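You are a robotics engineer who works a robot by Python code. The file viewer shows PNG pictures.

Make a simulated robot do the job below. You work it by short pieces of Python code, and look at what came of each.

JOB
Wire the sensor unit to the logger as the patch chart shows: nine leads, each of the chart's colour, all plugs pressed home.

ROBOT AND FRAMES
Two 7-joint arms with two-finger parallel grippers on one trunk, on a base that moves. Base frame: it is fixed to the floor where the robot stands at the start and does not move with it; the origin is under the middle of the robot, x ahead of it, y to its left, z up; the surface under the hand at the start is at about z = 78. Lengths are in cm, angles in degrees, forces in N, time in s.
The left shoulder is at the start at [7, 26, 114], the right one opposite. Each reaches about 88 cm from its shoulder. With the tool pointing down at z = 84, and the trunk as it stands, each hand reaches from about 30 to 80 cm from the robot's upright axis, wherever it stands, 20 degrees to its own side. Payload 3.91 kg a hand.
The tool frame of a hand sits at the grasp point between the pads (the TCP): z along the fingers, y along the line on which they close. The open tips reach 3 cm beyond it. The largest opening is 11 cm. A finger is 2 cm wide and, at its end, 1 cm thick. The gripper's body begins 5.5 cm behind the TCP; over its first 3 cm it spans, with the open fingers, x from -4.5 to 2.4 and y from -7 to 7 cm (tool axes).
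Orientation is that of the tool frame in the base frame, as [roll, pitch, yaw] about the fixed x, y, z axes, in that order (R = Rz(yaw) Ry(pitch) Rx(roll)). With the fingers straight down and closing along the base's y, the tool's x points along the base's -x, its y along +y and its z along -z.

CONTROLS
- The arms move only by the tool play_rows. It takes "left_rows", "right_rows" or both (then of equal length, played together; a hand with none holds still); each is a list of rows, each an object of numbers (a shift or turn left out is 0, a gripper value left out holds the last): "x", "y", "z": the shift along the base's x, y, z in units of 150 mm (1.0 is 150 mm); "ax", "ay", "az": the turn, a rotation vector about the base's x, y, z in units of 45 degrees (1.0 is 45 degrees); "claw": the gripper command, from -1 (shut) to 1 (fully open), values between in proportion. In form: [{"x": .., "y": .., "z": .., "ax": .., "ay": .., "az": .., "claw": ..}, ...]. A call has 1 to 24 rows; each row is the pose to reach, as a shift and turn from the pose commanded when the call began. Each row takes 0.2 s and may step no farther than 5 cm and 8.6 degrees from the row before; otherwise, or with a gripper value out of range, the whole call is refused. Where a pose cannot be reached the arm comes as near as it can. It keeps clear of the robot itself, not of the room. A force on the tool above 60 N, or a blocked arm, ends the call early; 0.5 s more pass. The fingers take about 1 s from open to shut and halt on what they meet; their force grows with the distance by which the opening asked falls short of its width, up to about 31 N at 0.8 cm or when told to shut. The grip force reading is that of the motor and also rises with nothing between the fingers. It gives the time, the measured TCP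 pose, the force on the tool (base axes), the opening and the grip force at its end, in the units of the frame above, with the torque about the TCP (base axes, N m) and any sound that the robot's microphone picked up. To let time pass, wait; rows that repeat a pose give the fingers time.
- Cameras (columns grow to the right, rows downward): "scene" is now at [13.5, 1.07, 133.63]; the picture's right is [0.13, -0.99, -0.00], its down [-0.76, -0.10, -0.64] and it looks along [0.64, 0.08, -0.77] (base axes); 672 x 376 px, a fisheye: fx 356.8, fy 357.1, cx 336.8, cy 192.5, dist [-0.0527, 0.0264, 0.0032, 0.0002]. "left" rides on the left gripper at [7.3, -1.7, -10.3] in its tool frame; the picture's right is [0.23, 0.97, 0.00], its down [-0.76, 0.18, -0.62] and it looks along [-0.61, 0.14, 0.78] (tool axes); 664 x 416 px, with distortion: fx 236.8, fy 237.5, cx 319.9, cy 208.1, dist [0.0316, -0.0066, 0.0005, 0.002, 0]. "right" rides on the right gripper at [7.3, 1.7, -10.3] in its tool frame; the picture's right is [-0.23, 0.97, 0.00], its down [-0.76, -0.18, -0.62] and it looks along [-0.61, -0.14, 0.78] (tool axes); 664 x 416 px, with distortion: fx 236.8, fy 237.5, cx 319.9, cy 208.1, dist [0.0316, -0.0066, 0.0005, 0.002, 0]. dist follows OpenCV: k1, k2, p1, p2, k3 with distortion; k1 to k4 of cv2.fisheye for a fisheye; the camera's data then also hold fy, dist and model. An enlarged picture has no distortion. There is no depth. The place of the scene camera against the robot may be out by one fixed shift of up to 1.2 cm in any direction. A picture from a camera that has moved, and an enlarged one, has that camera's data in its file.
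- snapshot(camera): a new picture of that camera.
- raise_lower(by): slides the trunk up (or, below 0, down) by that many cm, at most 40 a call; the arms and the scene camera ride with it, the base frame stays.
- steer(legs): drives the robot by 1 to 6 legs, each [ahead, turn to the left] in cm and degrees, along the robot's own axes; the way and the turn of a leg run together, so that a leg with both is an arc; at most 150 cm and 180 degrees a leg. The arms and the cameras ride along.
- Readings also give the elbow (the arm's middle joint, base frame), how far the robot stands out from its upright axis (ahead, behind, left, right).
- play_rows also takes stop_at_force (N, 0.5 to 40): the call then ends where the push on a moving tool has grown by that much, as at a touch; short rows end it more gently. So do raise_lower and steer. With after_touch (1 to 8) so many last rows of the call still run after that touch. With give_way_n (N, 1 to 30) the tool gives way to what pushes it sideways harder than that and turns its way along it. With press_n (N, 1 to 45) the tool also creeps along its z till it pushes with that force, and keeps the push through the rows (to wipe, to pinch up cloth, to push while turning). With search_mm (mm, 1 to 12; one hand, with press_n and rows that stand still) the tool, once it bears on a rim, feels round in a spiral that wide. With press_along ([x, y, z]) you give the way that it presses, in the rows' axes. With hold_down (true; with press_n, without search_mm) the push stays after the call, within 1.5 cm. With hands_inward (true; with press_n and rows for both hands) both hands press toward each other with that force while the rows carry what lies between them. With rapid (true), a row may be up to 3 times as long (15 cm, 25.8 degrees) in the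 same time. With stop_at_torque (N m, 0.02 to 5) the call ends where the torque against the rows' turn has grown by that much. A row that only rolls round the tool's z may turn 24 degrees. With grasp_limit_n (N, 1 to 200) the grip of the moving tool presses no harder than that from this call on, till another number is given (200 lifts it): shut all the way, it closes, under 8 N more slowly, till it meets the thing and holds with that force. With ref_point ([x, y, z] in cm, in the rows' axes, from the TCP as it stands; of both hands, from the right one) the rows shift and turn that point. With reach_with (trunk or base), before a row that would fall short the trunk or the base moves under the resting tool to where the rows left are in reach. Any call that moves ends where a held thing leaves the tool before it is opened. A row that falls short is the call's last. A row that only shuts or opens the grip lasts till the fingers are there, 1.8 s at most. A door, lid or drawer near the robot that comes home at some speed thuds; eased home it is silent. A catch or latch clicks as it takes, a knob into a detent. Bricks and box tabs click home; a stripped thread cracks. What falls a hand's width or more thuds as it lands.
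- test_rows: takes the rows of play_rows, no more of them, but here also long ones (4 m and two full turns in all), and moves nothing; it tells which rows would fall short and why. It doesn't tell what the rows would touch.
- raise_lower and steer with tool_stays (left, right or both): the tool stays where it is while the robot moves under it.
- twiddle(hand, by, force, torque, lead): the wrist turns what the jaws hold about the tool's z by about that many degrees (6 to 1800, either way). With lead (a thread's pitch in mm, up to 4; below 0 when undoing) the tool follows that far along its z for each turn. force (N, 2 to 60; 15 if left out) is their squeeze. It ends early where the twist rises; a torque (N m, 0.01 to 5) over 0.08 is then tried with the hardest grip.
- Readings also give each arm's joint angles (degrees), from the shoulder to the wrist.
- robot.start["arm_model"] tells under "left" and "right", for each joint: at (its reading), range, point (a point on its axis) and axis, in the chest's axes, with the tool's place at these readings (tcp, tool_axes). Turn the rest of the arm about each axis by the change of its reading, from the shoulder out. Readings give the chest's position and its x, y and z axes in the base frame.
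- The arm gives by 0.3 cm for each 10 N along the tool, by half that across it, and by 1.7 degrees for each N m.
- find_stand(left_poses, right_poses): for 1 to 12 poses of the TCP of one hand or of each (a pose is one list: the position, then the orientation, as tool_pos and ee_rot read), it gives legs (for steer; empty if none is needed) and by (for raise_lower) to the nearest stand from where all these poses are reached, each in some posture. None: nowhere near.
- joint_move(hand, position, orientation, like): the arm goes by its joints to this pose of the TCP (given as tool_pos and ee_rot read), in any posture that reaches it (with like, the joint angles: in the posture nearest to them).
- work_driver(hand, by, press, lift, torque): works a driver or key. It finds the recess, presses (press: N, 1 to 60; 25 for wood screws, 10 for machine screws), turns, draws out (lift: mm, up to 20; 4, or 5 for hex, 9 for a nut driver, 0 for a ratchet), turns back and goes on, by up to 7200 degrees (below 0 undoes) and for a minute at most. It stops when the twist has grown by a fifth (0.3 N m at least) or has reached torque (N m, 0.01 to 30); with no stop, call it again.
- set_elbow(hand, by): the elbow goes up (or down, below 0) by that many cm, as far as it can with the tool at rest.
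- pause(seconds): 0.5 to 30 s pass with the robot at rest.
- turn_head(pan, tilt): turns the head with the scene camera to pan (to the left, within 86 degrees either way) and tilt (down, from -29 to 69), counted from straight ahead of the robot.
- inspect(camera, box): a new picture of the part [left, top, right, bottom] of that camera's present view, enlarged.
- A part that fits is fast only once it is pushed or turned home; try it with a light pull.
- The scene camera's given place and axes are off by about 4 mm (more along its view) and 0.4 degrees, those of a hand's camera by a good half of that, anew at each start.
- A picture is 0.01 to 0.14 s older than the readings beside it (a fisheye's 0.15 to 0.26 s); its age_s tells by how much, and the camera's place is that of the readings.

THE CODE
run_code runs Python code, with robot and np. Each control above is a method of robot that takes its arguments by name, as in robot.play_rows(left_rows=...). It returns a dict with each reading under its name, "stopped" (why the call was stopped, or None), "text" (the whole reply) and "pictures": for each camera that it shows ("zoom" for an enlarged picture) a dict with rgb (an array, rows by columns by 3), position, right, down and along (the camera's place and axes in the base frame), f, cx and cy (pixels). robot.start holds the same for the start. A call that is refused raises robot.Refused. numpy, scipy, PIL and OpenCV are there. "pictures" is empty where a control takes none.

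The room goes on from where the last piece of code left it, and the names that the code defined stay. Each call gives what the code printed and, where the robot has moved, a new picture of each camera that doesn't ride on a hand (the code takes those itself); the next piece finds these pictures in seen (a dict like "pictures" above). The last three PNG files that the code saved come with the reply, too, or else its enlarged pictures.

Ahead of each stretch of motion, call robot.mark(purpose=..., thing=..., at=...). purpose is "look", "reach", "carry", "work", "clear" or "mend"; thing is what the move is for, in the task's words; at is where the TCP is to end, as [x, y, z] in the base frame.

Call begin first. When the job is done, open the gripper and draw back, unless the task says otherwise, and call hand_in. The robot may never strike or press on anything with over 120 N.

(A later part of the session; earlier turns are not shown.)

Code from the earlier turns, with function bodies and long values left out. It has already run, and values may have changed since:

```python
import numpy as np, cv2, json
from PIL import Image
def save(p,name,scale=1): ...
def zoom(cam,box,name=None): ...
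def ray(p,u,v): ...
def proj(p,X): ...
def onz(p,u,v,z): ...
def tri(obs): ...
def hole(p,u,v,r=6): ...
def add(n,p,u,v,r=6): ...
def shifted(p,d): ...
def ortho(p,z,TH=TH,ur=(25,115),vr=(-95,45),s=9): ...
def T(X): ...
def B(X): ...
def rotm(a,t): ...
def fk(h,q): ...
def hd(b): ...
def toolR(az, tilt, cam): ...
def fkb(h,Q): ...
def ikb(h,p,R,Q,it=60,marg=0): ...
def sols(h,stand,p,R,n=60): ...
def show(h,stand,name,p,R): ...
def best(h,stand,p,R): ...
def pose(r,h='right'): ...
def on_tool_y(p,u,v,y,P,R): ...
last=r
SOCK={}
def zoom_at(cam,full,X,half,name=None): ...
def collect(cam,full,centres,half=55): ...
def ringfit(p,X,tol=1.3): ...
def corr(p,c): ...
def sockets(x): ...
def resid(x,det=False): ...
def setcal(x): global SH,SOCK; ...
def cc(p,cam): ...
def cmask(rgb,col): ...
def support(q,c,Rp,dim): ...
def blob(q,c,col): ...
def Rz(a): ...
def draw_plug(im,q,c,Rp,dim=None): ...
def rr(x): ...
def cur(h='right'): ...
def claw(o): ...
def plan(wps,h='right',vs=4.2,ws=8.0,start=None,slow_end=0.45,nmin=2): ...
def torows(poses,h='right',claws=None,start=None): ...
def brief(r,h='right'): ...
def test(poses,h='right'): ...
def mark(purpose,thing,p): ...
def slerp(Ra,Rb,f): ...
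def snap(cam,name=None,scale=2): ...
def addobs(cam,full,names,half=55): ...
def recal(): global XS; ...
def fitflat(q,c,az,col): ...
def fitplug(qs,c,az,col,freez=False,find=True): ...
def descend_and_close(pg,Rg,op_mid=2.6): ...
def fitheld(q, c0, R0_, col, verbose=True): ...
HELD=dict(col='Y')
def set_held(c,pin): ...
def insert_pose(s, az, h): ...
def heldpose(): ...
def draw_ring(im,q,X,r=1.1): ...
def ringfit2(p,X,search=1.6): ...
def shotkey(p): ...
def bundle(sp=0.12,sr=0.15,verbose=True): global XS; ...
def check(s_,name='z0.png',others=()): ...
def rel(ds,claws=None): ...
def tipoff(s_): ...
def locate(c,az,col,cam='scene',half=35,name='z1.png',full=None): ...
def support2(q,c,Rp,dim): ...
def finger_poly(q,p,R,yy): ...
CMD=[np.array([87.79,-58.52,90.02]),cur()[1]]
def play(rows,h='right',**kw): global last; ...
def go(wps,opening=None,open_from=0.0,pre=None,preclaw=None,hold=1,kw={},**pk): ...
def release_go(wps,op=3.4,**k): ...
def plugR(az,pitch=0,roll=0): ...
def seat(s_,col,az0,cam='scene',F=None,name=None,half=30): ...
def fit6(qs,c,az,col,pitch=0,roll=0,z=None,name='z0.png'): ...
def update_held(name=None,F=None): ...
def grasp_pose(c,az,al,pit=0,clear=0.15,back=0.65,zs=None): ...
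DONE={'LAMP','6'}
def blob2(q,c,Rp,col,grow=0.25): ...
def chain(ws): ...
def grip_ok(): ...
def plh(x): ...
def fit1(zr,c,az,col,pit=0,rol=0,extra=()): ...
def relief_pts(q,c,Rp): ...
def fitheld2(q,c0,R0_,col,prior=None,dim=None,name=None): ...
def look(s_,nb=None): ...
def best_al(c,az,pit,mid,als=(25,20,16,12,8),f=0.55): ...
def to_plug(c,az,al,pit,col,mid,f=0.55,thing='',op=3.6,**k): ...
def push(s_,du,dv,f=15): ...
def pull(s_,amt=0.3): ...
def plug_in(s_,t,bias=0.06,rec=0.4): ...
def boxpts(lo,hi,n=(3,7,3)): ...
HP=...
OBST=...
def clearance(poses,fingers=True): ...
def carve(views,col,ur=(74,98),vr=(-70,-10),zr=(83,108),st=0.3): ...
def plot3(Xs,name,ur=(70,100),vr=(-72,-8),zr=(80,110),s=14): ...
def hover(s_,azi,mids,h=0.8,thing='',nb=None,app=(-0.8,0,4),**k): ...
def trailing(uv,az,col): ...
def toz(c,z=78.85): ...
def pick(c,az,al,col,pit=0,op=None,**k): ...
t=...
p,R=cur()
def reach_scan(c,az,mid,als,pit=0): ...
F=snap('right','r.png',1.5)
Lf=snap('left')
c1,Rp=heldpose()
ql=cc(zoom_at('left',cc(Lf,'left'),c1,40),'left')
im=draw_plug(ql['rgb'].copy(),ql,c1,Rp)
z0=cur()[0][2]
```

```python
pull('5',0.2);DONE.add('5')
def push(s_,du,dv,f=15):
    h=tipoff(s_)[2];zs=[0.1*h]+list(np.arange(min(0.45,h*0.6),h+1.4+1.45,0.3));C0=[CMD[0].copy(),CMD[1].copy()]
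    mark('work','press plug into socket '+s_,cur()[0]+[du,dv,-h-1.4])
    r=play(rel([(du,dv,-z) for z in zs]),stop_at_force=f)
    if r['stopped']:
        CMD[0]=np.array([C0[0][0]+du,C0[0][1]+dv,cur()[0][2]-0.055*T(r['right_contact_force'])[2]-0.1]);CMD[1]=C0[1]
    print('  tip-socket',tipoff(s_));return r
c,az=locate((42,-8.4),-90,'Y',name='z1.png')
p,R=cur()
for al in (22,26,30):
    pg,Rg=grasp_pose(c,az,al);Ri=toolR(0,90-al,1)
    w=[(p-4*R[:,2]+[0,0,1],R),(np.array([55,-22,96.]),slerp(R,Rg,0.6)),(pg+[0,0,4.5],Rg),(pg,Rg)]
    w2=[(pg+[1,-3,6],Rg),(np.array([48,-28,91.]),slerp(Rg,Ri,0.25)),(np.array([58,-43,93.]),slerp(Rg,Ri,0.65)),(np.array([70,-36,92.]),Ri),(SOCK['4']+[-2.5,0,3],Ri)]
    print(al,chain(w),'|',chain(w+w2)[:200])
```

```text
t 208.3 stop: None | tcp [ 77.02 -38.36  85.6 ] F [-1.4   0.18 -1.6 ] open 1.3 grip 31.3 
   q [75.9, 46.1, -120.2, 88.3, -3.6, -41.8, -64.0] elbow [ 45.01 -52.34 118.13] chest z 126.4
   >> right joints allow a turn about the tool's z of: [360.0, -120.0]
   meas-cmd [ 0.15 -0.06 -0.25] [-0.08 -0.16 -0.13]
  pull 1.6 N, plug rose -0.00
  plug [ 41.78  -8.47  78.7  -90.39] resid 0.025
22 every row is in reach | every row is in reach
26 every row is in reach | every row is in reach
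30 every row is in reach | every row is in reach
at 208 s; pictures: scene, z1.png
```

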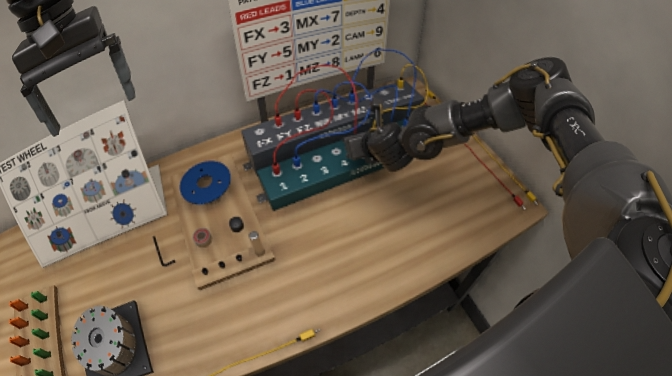

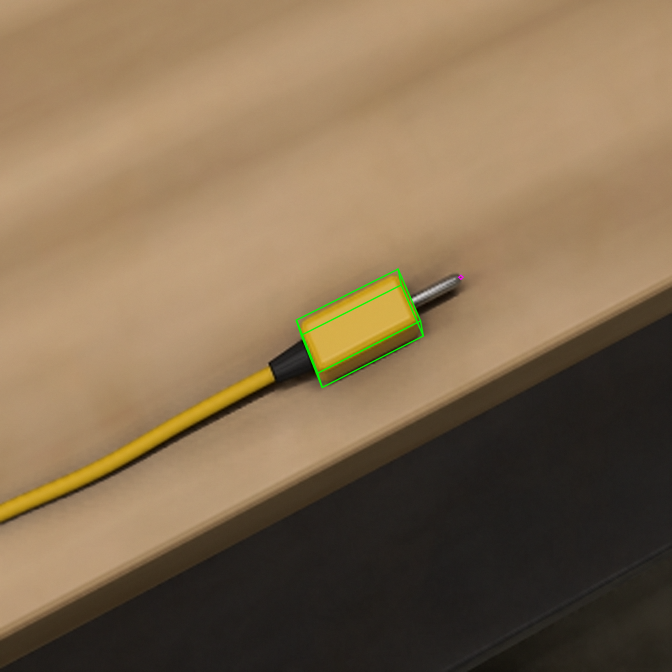

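```python
AL=26;pg,Rg=grasp_pose(c,az,AL);p,R=cur();mid=[(55,-22,96,0.6)]
w=[(p-4*R[:,2]+[0,0,1],R)]+[(np.array(m[:3],float),slerp(R,Rg,m[3])) for m in mid]+[(pg+[0,0,4.5],Rg)]
ps=plan(w,vs=4.2,ws=8);cl=clearance(ps);print(len(ps),cl)
if cl.get('pin',(9,))[0]>3:
    c,az,pit,rol=to_plug(c,az,AL,0,'Y',mid,thing='yellow lead, first plug',op=3.2)
    S=snap('scene');zoom_at('scene',cc(S,'scene'),np.array([88,-48,90.]),45,'z1.png')
```

```text
18 {'logger': (5.8, 0)}
t 213.1 stop: None | tcp [41.89 -7.36 85.78] F [0.02 0.82 0.2 ] open 3.18 grip 0.2 
   q [88.4, -20.1, -127.4, 107.6, -75.7, 3.3, -53.4] elbow [ 52.08 -11.85 123.86] chest z 126.56
   >> right joints allow a turn about the tool's z of: [220.0, -120.0]
   meas-cmd [ 0.1  -0.35 -0.  ] [0.4  0.09 0.2 ]
   rows 21
  plug [41.83 -8.57 78.7 ] az,pitch,roll [-90.89   2.64  -0.15] lowest 77.95 resid 0.008 []
at 213 s; pictures: scene, r.png, z0.png, z1.png
```

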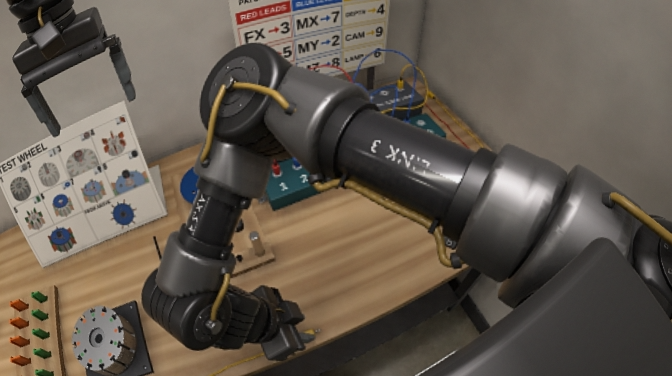

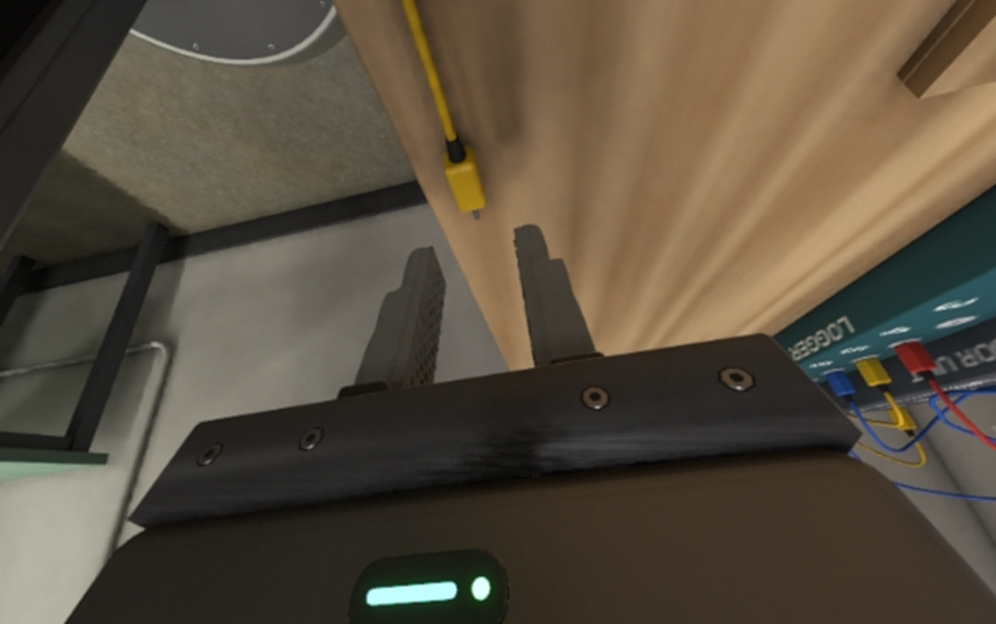

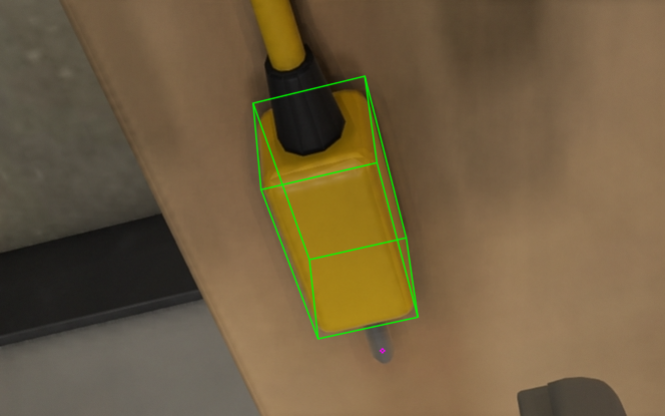

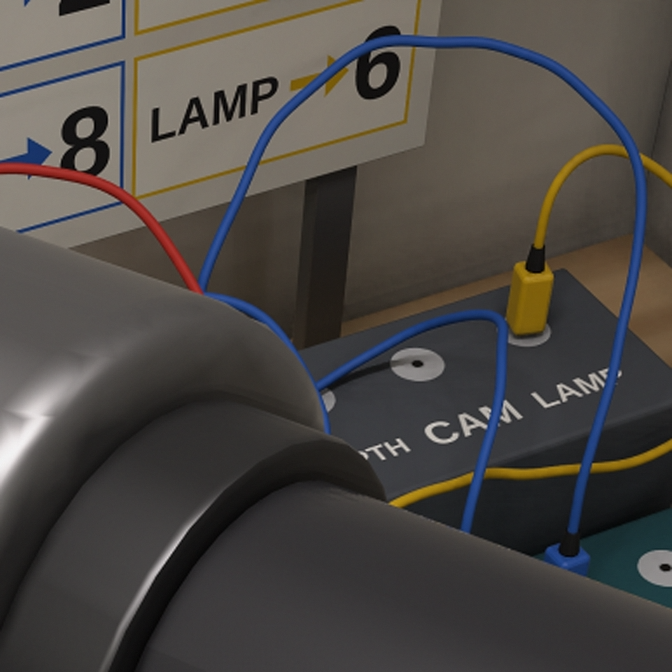

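```python
import inspect as _i
print(cur()); print(c,az,pit,AL,DONE)
```

```text
(array([41.89, -7.36, 85.78]), array([[ 0.  ,  1.  , -0.  ],
       [ 0.9 , -0.  , -0.43],
       [-0.43, -0.  , -0.9 ]]))
[41.83 -8.57 78.7 ] -90.89386552183778 2.6388716819942757 26 {'FZ', 'MY', '1', '2', 'MZ', 'MX', 'FY', '6', '8', 'LAMP', '5', '7'}
at 213 s; pictures: none, as the robot has not moved
```

```python
F=snap('right','r.png',1.5);zr=zoom_at('right',cc(F,'right'),c,60)
print(fit1(zr,c,az,'Y',0))
S=snap('scene','s.png',2)
```

```text
plug [41.83 -8.56 78.71] az,pitch,roll [-90.57   2.6    0.26] lowest 77.96 resid 0.007 []
(array([41.83, -8.56, 78.71]), np.float64(-90.56942584088782), np.float64(2.595023395585463), np.float64(0.26139567129903024))
at 213 s; pictures: r.png, z0.png, s.png
```

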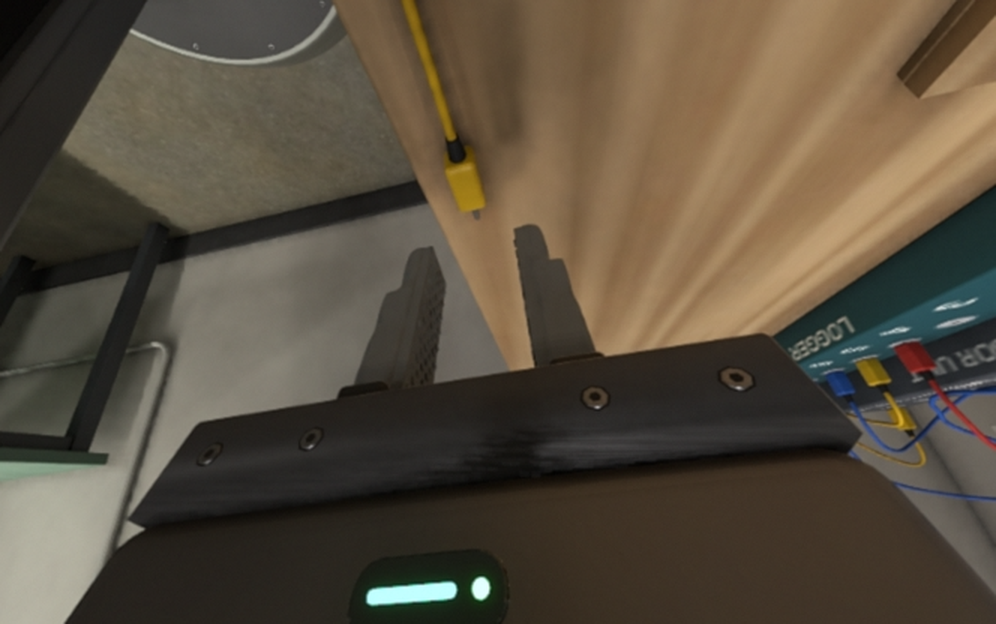

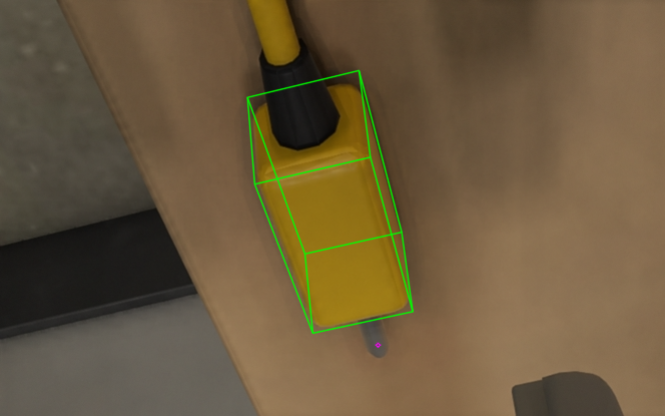

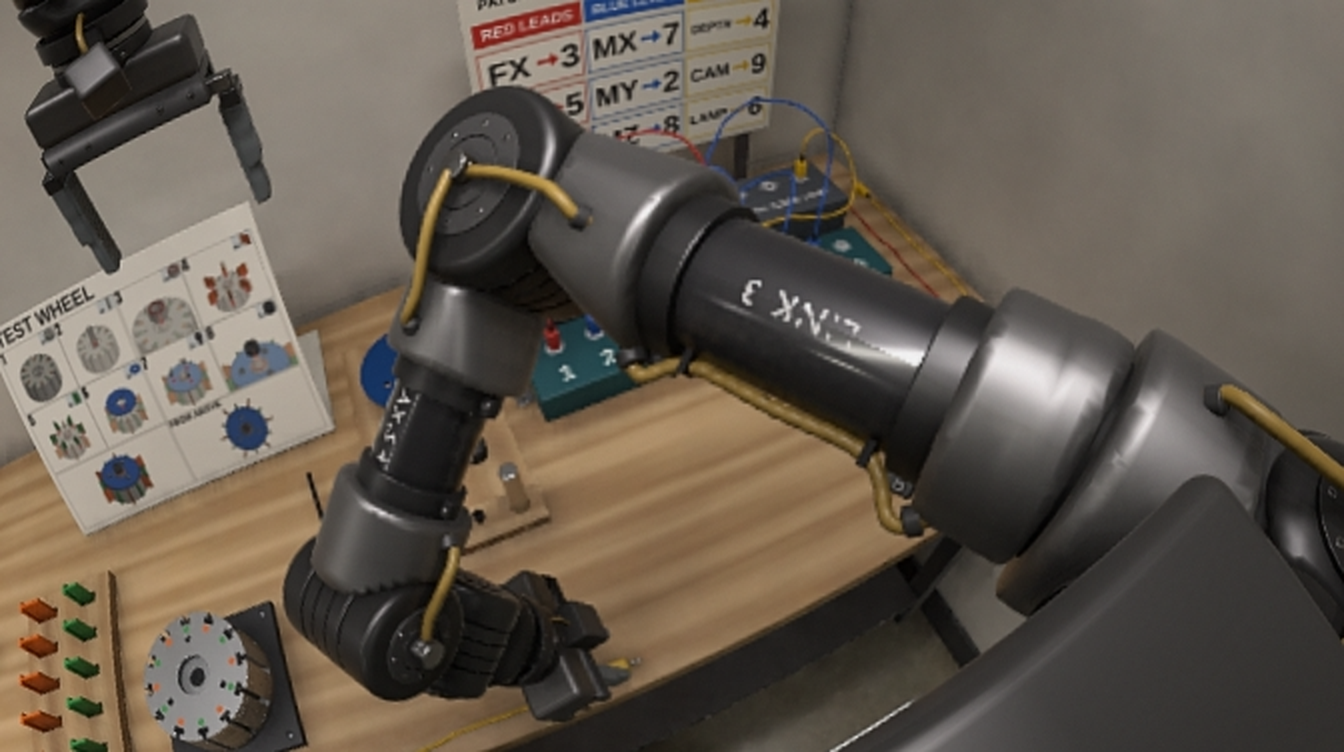

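```python
az=-90.7
mark('reach','plug of the yellow lead for DEPTH-4',grasp_pose(c,az,AL,0,clear=0.03,back=0.62)[0])
pick(c,az,AL,'Y',0,clear=0.03,back=0.62)
print(last['text']); print(HELD)
```

```text
t 215.1 stop: None | tcp [41.87 -6.99 81.18] F [ 0.13  0.48 -0.5 ] open 1.33 grip 30.6 
   q [82.4, -21.8, -132.3, 100.0, -74.1, 0.6, -56.5] elbow [ 51.3  -10.91 120.21] chest z 126.56
   >> right joints allow a turn about the tool's z of: [230.0, -110.0]
   meas-cmd [ 0.09 -0.1   0.01] [ 0.18 -0.03  0.03]
   off the aim [0.02 0.15 0.02]
  held centre [-0.33  0.    2.92] pin [-0.9   0.    0.44] phi 63.9
clock: 215.1
left_tool_pos: [60.92, 25.9, 125.14]
left_ee_rot: [-179.9, -0.1, -164.3]
left_contact_force: [-0.4, -0.2, 0.2]
left_mean force: [0.24, -0.04, 0.12]
left_ft_torque: [-0.01, -0.01, -0.01]
left_opening: 11.02
left_finger_force: 0.1
left_joint angles: [129.6, 5.5, -113.2, 76.1, -83.2, 42.6, 154.9]
left_elbow: [38.63, 37.14, 149.76]
right_tool_pos: [42.23, 4.27, 81.18]
right_ee_rot: [179.9, 26.1, 104.4]
right_contact_force: [0.0, 0.5, -0.5]
right_mean force: [0.09, -0.04, -0.49]
right_ft_torque: [0.01, 0.0, 0.0]
right_opening: 1.33
right_finger_force: 30.6
right_joint angles: [82.4, -21.8, -132.3, 100.0, -74.1, 0.6, -56.5]
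right_elbow: [52.36, 2.97, 120.21]
right joints allow a turn about the tool's z of: [230.0, -110.0]
trunk travel left (down, up): [-77.3, 16.7]
robot x, y, heading: [10.42, 1.5, 15.7]
stands out: [60.6, 28.4, 34.5, 33.4]
chest position: [10.54, 1.34, 126.56]
chest axes: [[0.9625, 0.2712, -0.0001], [-0.2712, 0.9625, -0.0001], [0.0001, 0.0001, 1.0]]
head pan, tilt: [-27.0, 52.0]
{'col': 'Y', 'c': array([-0.21,  0.05,  2.77]), 'a': array([-0.9 ,  0.  ,  0.44])}
at 215 s; pictures: scene, pick.png
```

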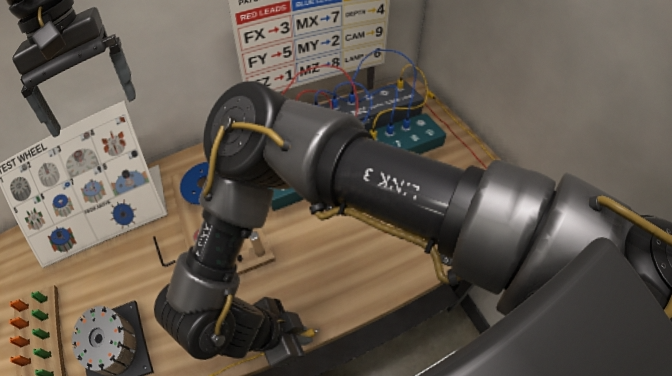

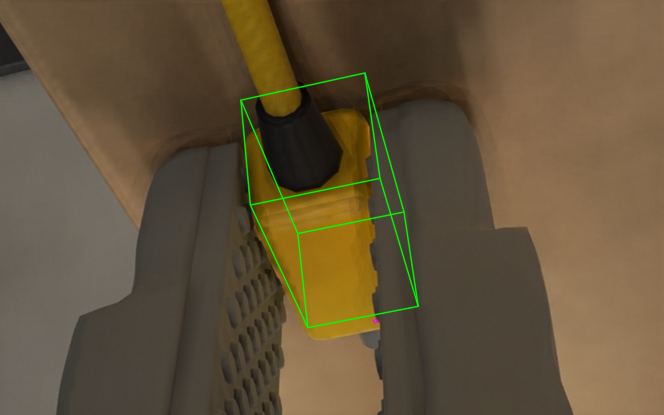

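```python
p,R=cur()
t=hover('4',0,[(*(p+[1,-3,6]),0),(48,-28,91,0.25),(57,-48,93,0.65),(70,-36,92,1)],app=(-3,0,3),h=0.9,nb=['3'],thing='yellow plug to logger socket 4',vs=3.9,ws=7)
S=snap('scene','s.png',2)
```

```text
clearance {'logger': (4.6, 23)}
t 218.4 stop: None | tcp [ 55.13 -46.72  93.06] F [ 0.12  0.07 -0.6 ] open 1.32 grip 31.1 
   q [92.4, 81.8, -119.7, 124.0, -35.8, -30.7, -104.0] elbow [ 26.25 -64.29 125.27] chest z 126.4
   >> right joints allow a turn about the tool's z of: [270.0, -60.0]
   meas-cmd [0.08 0.14 0.15] [-0.05 -0.1  -0.  ]
t 221.1 stop: None | tcp [ 76.06 -33.23  87.85] F [-0.25 -0.14 -0.3 ] open 1.32 grip 30.7 
   q [66.4, 46.2, -114.7, 93.5, 22.7, -47.5, -89.3] elbow [ 43.36 -52.39 114.02] chest z 126.63
   >> right joints allow a turn about the tool's z of: [360.0, -100.0]
   meas-cmd [-0.09 -0.07  0.08] [ 0.04 -0.1  -0.06]
   rows 25
  in hand: centre [-0.19 -0.05  2.78] shift [ 0.03 -0.1   0.01  0.24 -0.04 -0.02] resid 0.007 n 22 relief 19
  phi 63.7 finger corner behind face 0.57
  socket 3 seen off by [0.03 0.06]
  TIP - SOCKET [-0.07 -0.04  1.  ]
at 221 s; pictures: scene, r.png, z0.png, s.png
```

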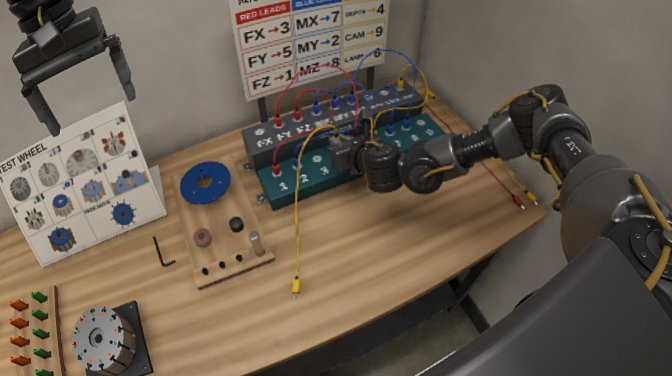

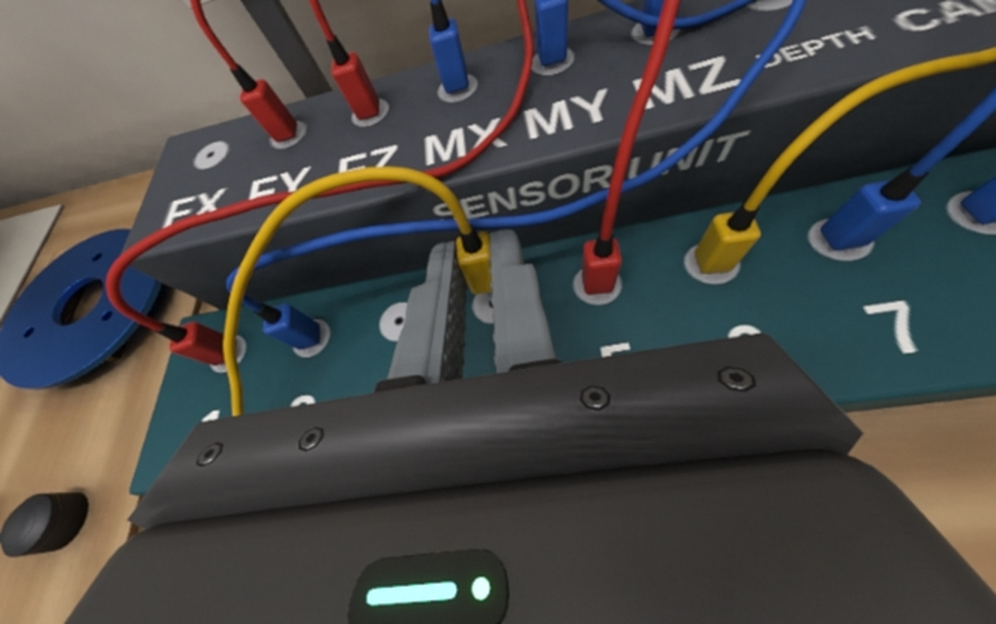

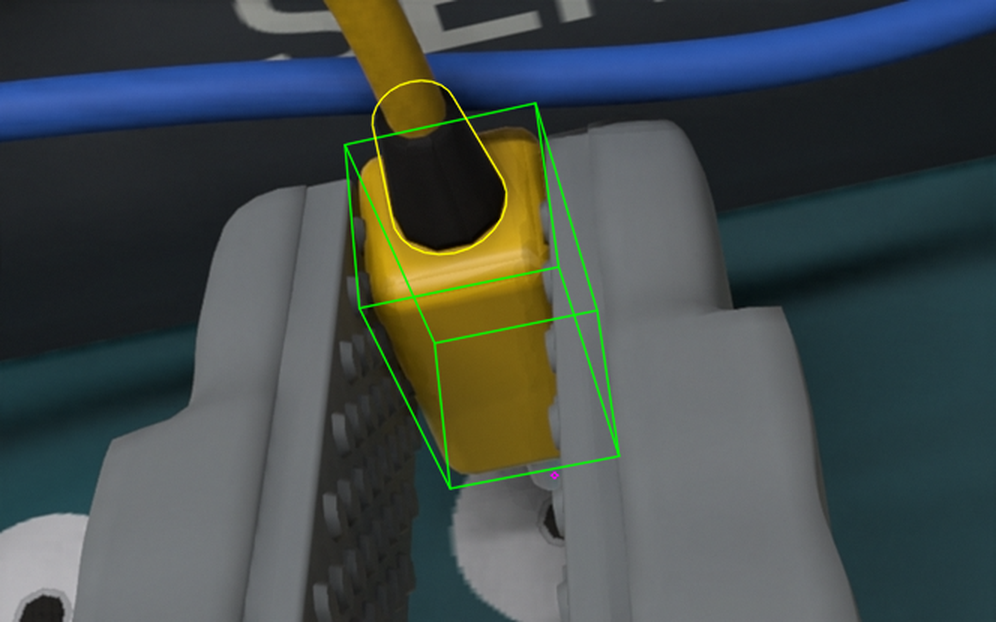

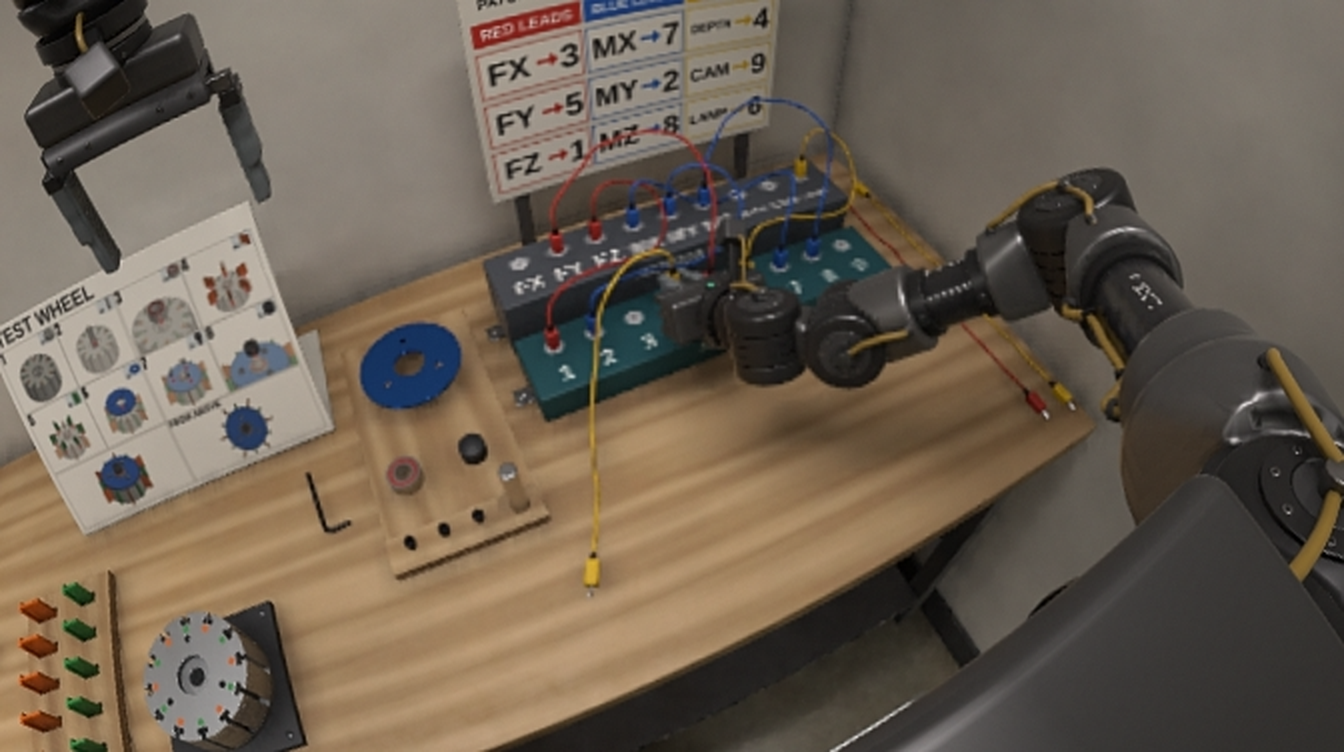

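```python
print(plug_in('4',t,bias=0.08))
r=trailing((296,286),155,'Y');print(r)
F=snap('right','r.png',1.5)
```

```text
t 223.3 stop: stopped in row 8 (right hand): the force on the tool changed by as much as was asked; the commanded pose now lies on the row's line, as far along as the tool got | tcp [ 76.39 -33.05  86.9 ] F [-2.58 -1.47  3.4 ] open 1.32 grip 31.2 
   q [66.5, 44.8, -116.5, 91.5, 24.4, -47.4, -88.7] elbow [ 43.44 -51.61 113.42] chest z 126.37
   >> right joints allow a turn about the tool's z of: [360.0, -100.0]
   >> stopped in row 8 (right hand): the force on the tool changed by as much as was asked; the commanded pose now lies on the row's line, as far along as the tool got
  tip-socket [0.32 0.18 0.08]
NOT HOME
False
  plug [ 52.   -10.69  78.94] az,pitch,roll [151.4   12.24  -3.93] lowest 77.97 resid 0.011 []
(array([ 52.  , -10.69,  78.94]), np.float64(151.40064387240048), np.float64(12.238364399732017), np.float64(-3.934074552641542))
at 223 s; pictures: scene, z1.png, z2.png, r.png
```

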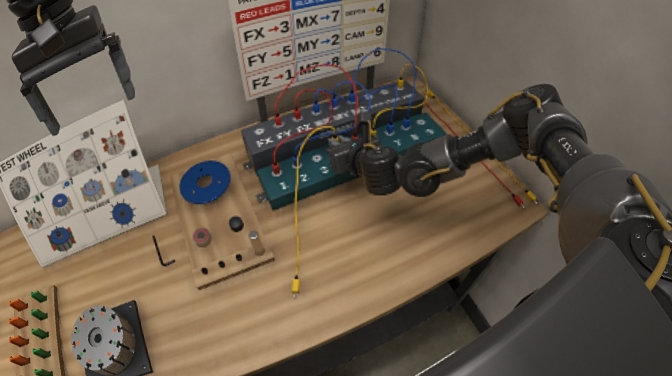

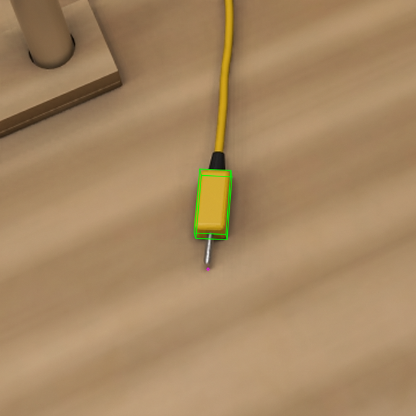

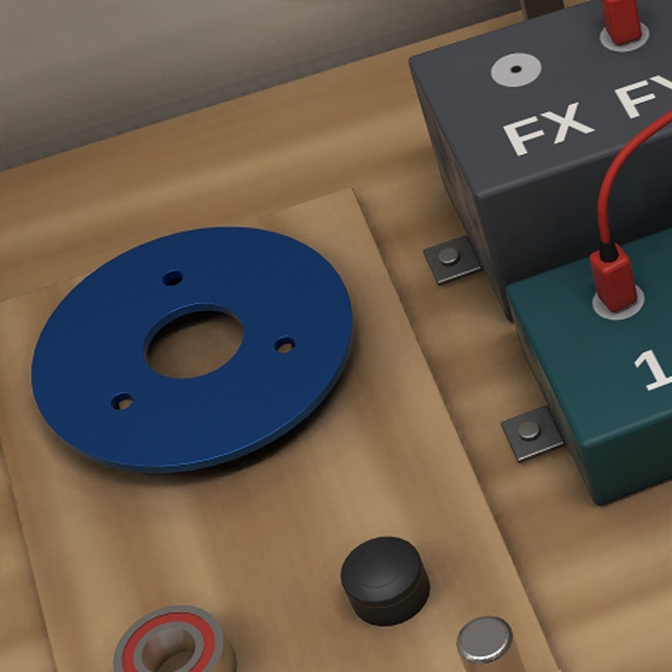

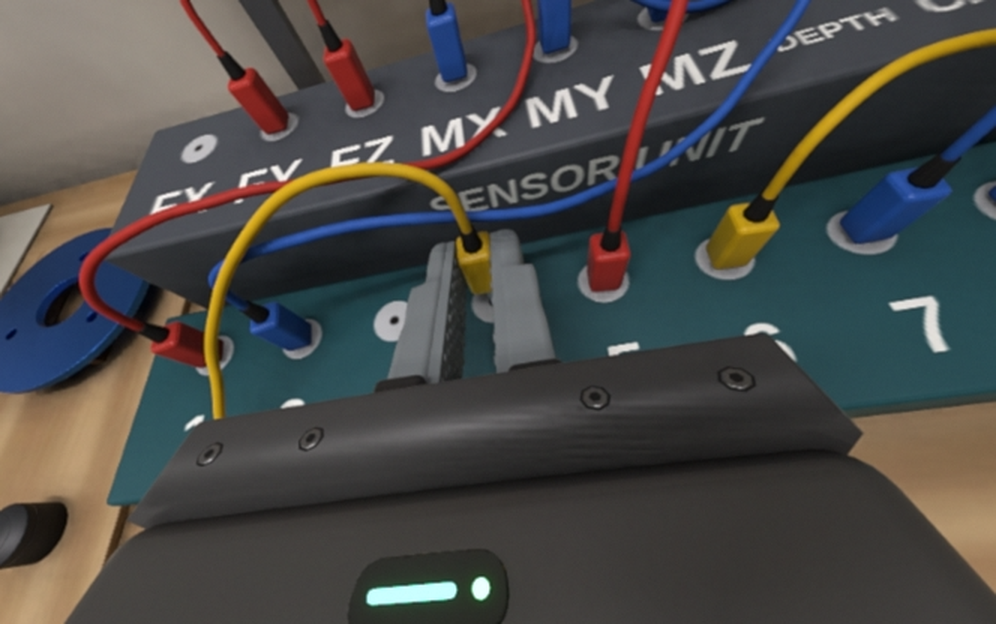

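```python
print(cur()[0],CMD[0]); 
t2=look('4',['3'])
```

```text
[ 76.39 -33.05  86.9 ] [ 76.29 -33.12  86.61]
  in hand: centre [-0.21  0.15  2.8 ] shift [-0.02  0.2   0.02 -0.1  -0.03 -0.02] resid 0.007 n 22 relief 19
  phi 63.8 finger corner behind face 0.61
  socket 3 seen off by [-0.07 -0.11]
  TIP - SOCKET [0.4  0.08 0.04]
at 223 s; pictures: r.png, z0.png
```

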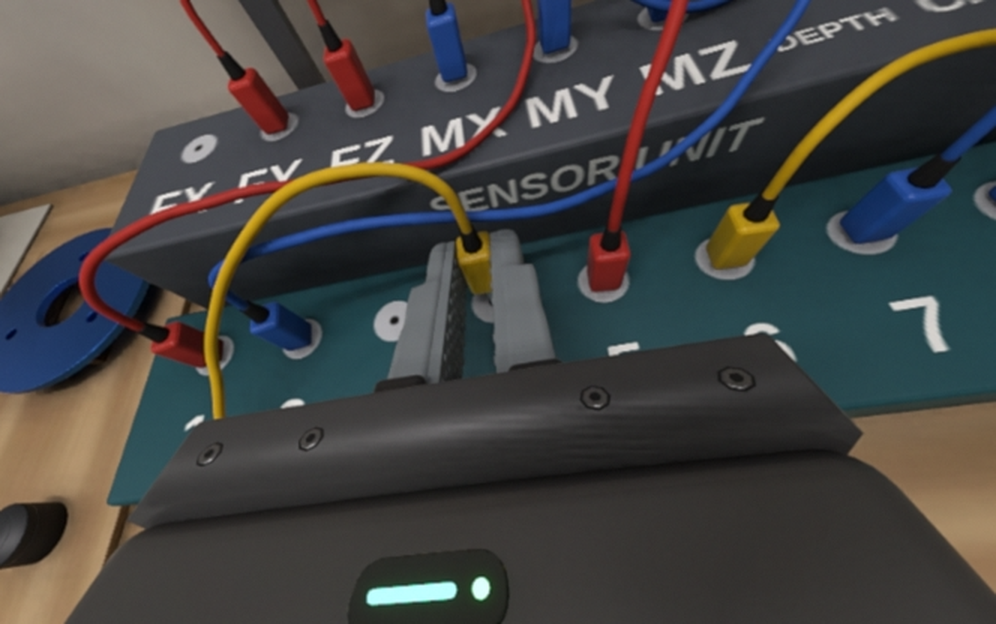

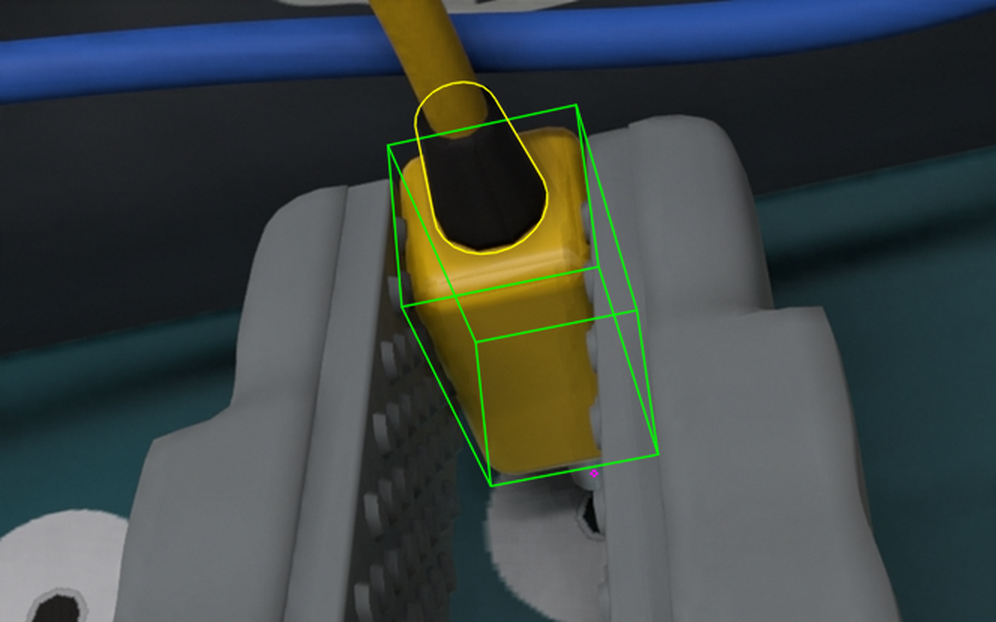

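```python
mark('mend','yellow plug off the rim of socket 4',cur()[0]+[-0.3,-0.1,0.45])
play(rel([(0,0,0.6),(-0.2,-0.06,0.75),(-0.2,-0.06,0.75)]))
t=look('4',['3'])
```

```text
t 224.0 stop: None | tcp [ 76.08 -33.06  87.56] F [-0.11  0.75 -0.9 ] open 1.32 grip 30.4 
   q [67.2, 46.0, -116.0, 93.4, 23.0, -47.3, -88.6] elbow [ 43.2  -52.41 114.2 ] chest z 126.23
   >> right joints allow a turn about the tool's z of: [360.0, -100.0]
   meas-cmd [-0.01  0.13  0.2 ] [ 0.13 -0.2   0.32]
  in hand: centre [-0.18  0.17  2.83] shift [ 0.04  0.02  0.03 -0.22 -0.03 -0.02] resid 0.007 n 24 relief 19
  phi 64.0 finger corner behind face 0.59
  socket 3 seen off by [-0.13 -0.1 ]
  TIP - SOCKET [0.15 0.1  0.7 ]
at 224 s; pictures: scene, r.png, z0.png
```

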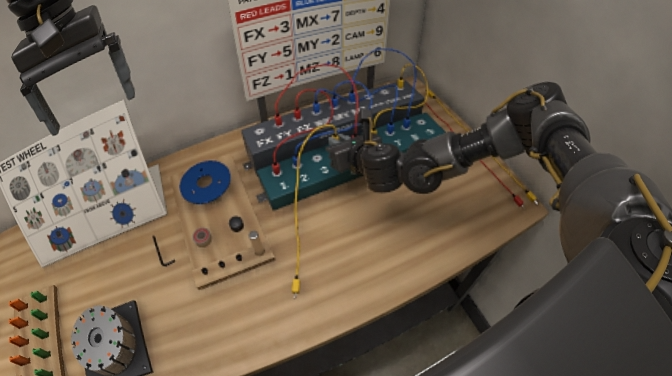

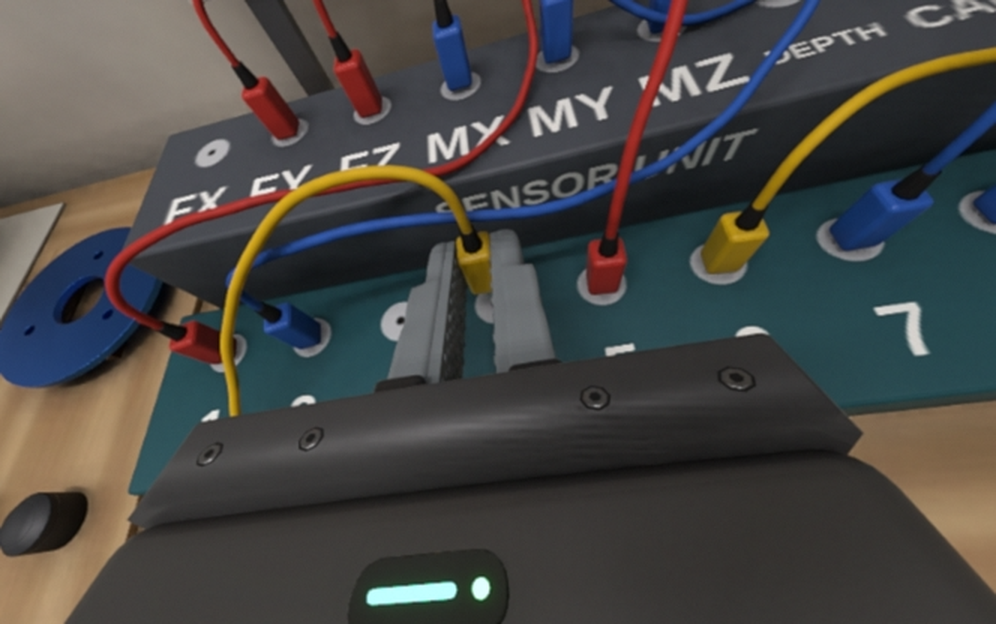

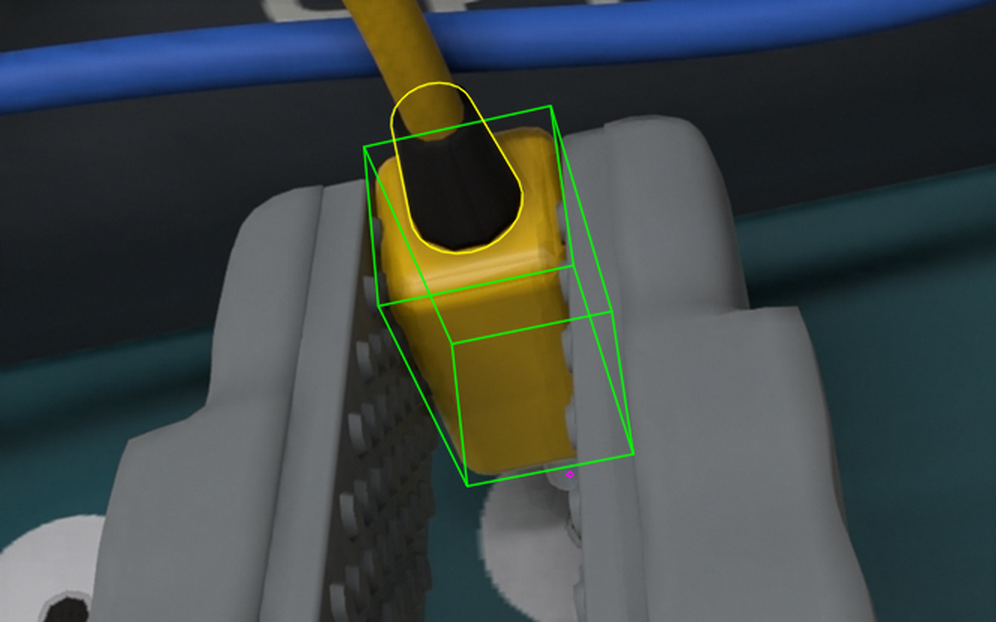

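```python
print(plug_in('4',t,bias=0.02,rec=0))
F=snap('right','r.png',1.5)
```

```text
t 226.7 stop: stopped in row 11 (right hand): the force on the tool changed by as much as was asked; the commanded pose now lies on the row's line, as far along as the tool got | tcp [ 76.02 -33.28  85.58] F [0.16 0.58 0.8 ] open 1.32 grip 30.9 
   q [64.5, 44.3, -116.6, 89.9, 26.7, -46.1, -89.8] elbow [ 43.28 -51.48 112.6 ] chest z 126.21
   >> right joints allow a turn about the tool's z of: [360.0, -100.0]
   >> heard: snap
   >> stopped in row 11 (right hand): the force on the tool changed by as much as was asked; the commanded pose now lies on the row's line, as far along as the tool got
  tip-socket [ 0.01 -0.25 -1.25]
t 227.4 stop: None | tcp [ 76.05 -33.29  85.61] F [-0.37  2.07 -2.1 ] open 1.32 grip 30.8 
   q [64.8, 44.6, -116.2, 90.4, 25.5, -46.1, -89.3] elbow [ 43.39 -51.56 112.68] chest z 126.28
   >> right joints allow a turn about the tool's z of: [360.0, -100.0]
   meas-cmd [ 0.1  -0.   -0.14] [ 0.13 -0.3   0.02]
  pull 2.1 N, plug rose 0.00
True
at 227 s; pictures: scene, r.png
```

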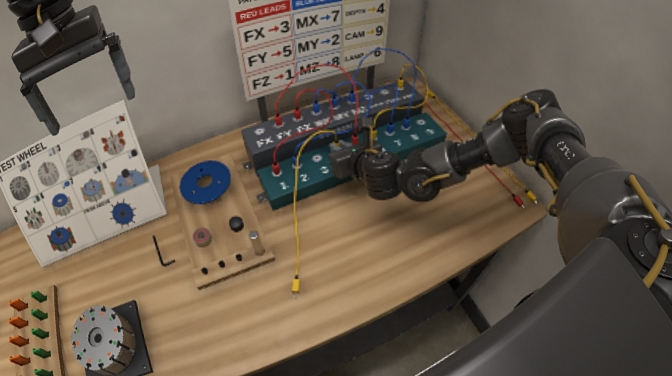

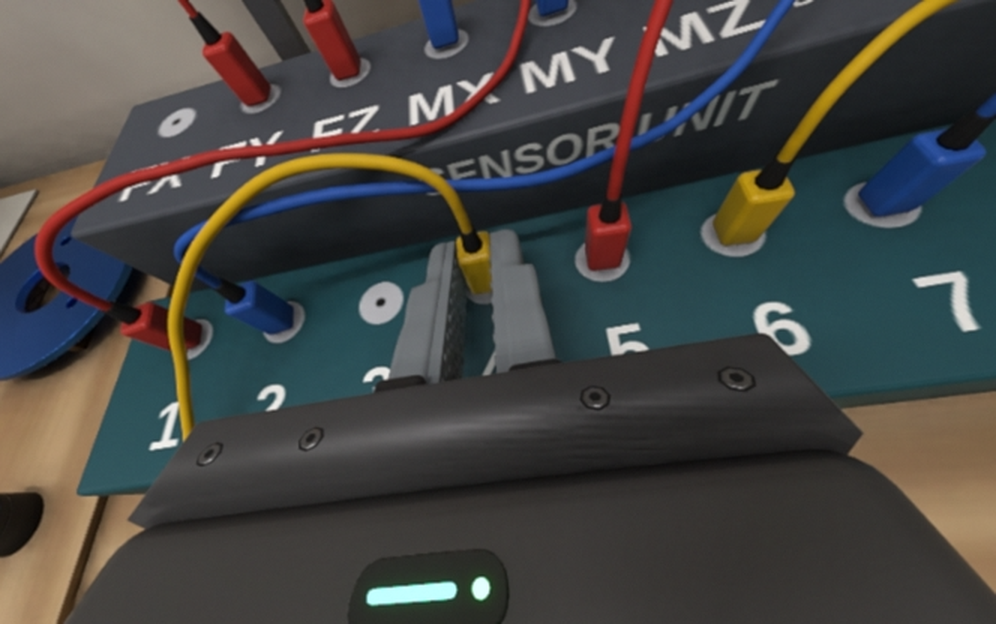

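```python
c,az,pit,rol=trailing((296,286),151,'Y')
print(OBST)
c=toz(c);print(c)
p,R=cur()
for al in (44,40,36,32,28):
    pg,Rg=grasp_pose(c,az,al,pit)
    for mids in ([(64,-32,95,0.25),(56,-20,94,0.75)],):
        w=[(p-4*R[:,2]+[0,0,1],R)]+[(np.array(m[:3],float),slerp(R,Rg,m[3])) for m in mids]+[(pg+[0,0,4.5],Rg),(pg,Rg)]
        print(al,pg,chain(w)[:300],clearance(plan(w)),len(plan(w)))
```

```text
plug [ 52.07 -10.73  78.95] az,pitch,roll [151.29  12.91  -4.18] lowest 77.97 resid 0.013 []
{'logger': ([71.7, -63.6, 70], [82, -13.2, 82.7]), 'sensor': ([82.3, -63.6, 70], [93.6, -13.2, 86.7]), 'chart': ([98, -60, 70], [101, -17, 122]), 'wall': ([0, -99, 0], [120, -78.3, 200]), 'pin': ([60.8, -8, 70], [63.3, -5.5, 87.5]), 'tray': ([60, -9.3, 70], [96, 9, 82.5]), 'wheel': ([46, 28, 70], [63, 41, 90]), 'bench': ([39, -76, 70], [104, 90, 78])}
[ 52.12 -10.74  78.85]
44 [ 53.76 -11.64  81.  ] every row is in reach {'logger': (3.6, 17), 'pin': (0.0, 16), 'tray': (0.7, 17), 'bench': (3.0, 17)} 18
40 [ 53.69 -11.6   81.09] every row is in reach {'logger': (4.4, 17), 'pin': (0.0, 17), 'tray': (1.2, 17), 'bench': (4.1, 17)} 18
36 [ 53.6  -11.55  81.16] every row is in reach {'logger': (5.3, 17), 'pin': (0.0, 16), 'tray': (1.6, 17), 'bench': (5.1, 17)} 18
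32 [ 53.51 -11.5   81.22] every row is in reach {'logger': (5.6, 0), 'pin': (0.0, 15), 'tray': (2.1, 16)} 17
28 [ 53.4  -11.44  81.27] every row is in reach {'logger': (5.5, 0), 'pin': (0.0, 15), 'tray': (2.5, 16)} 17
at 227 s; pictures: scene, z1.png, z2.png
```

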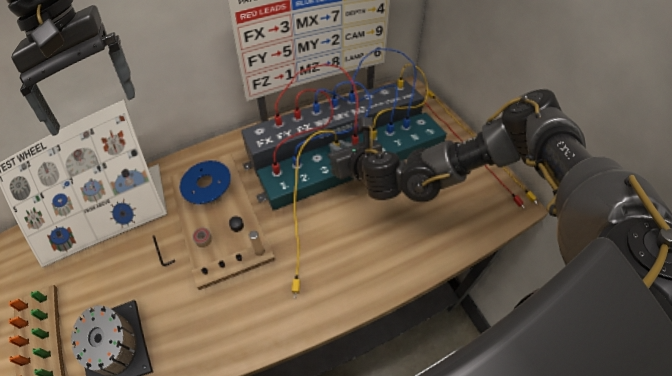

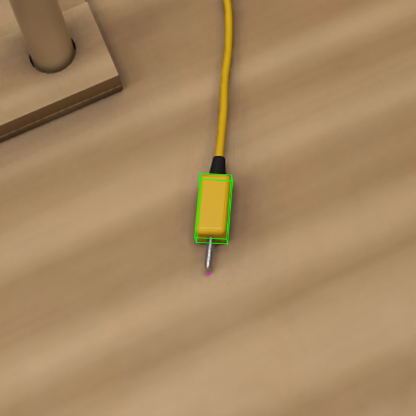

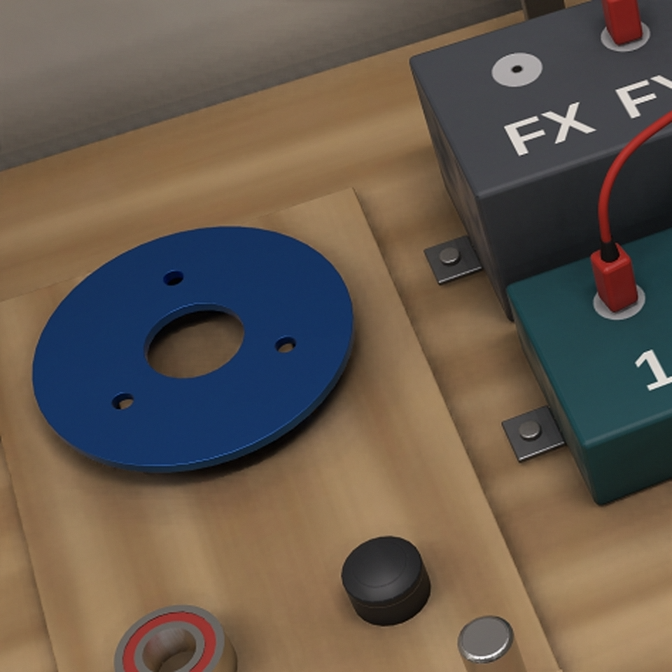

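```python
S=snap('scene');zoom_at('scene',cc(S,'scene'),np.array([86,-49,90.]),50,'z0.png')
Lf=snap('left');zoom_at('left',cc(Lf,'left'),np.array([86,-45,90.]),45,'z1.png')
zoom_at('scene',cc(S,'scene'),np.array([59,-9,82.]),45,'z2.png')
print(HP.min(0),HP.max(0),len(HP))
for al in (40,34,28):
  for a2 in (151,143,138,133,128):
    pg,Rg=grasp_pose(c,a2,al,pit)
    print(al,a2,clearance([(pg,Rg),(pg+[0,0,2],Rg),(pg+[0,0,4.5],Rg)]),chain([(p-4*R[:,2]+[0,0,1],R),(np.array([60,-25,95.]),slerp(R,Rg,0.5)),(pg+[0,0,4.5],Rg),(pg,Rg)])[:40])
```

```text
[ -5.  -7. -23.] [10.   7.  -5.5] 294
40 151 {'logger': (4.4, 0), 'pin': (0.0, 0), 'tray': (1.2, 0), 'bench': (4.1, 0)} every row is in reach
40 143 {'logger': (5.6, 0), 'pin': (0.6, 0), 'tray': (1.2, 0), 'bench': (4.1, 0)} every row is in reach
40 138 {'pin': (0.8, 0), 'tray': (1.6, 0), 'bench': (4.1, 0)} every row is in reach
40 133 {'pin': (1.3, 0), 'tray': (2.3, 0), 'bench': (4.1, 0)} every row is in reach
40 128 {'pin': (1.5, 0), 'tray': (2.9, 0), 'bench': (4.1, 0)} every row is in reach
34 151 {'logger': (5.8, 0), 'pin': (0.0, 0), 'tray': (1.9, 0), 'bench': (5.6, 0)} every row is in reach
34 143 {'pin': (0.4, 0), 'tray': (1.9, 0), 'bench': (5.6, 0)} every row is in reach
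34 138 {'pin': (0.9, 0), 'tray': (2.0, 0), 'bench': (5.6, 0)} every row is in reach
34 133 {'pin': (1.2, 0), 'tray': (2.5, 0), 'bench': (5.6, 0)} every row is in reach
34 128 {'pin': (1.6, 0), 'tray': (3.1, 0), 'bench': (5.6, 0)} every row is in reach
28 151 {'pin': (0.0, 0), 'tray': (2.5, 0)} every row is in reach
28 143 {'pin': (0.5, 0), 'tray': (2.5, 0)} every row is in reach
28 138 {'pin': (0.9, 0), 'tray': (2.5, 0)} every row is in reach
28 133 {'pin': (1.3, 0), 'tray': (2.7, 0)} every row is in reach
28 128 {'pin': (1.5, 0), 'tray': (3.2, 0)} every row is in reach
at 227 s; pictures: scene, z0.png, z1.png, z2.png
```

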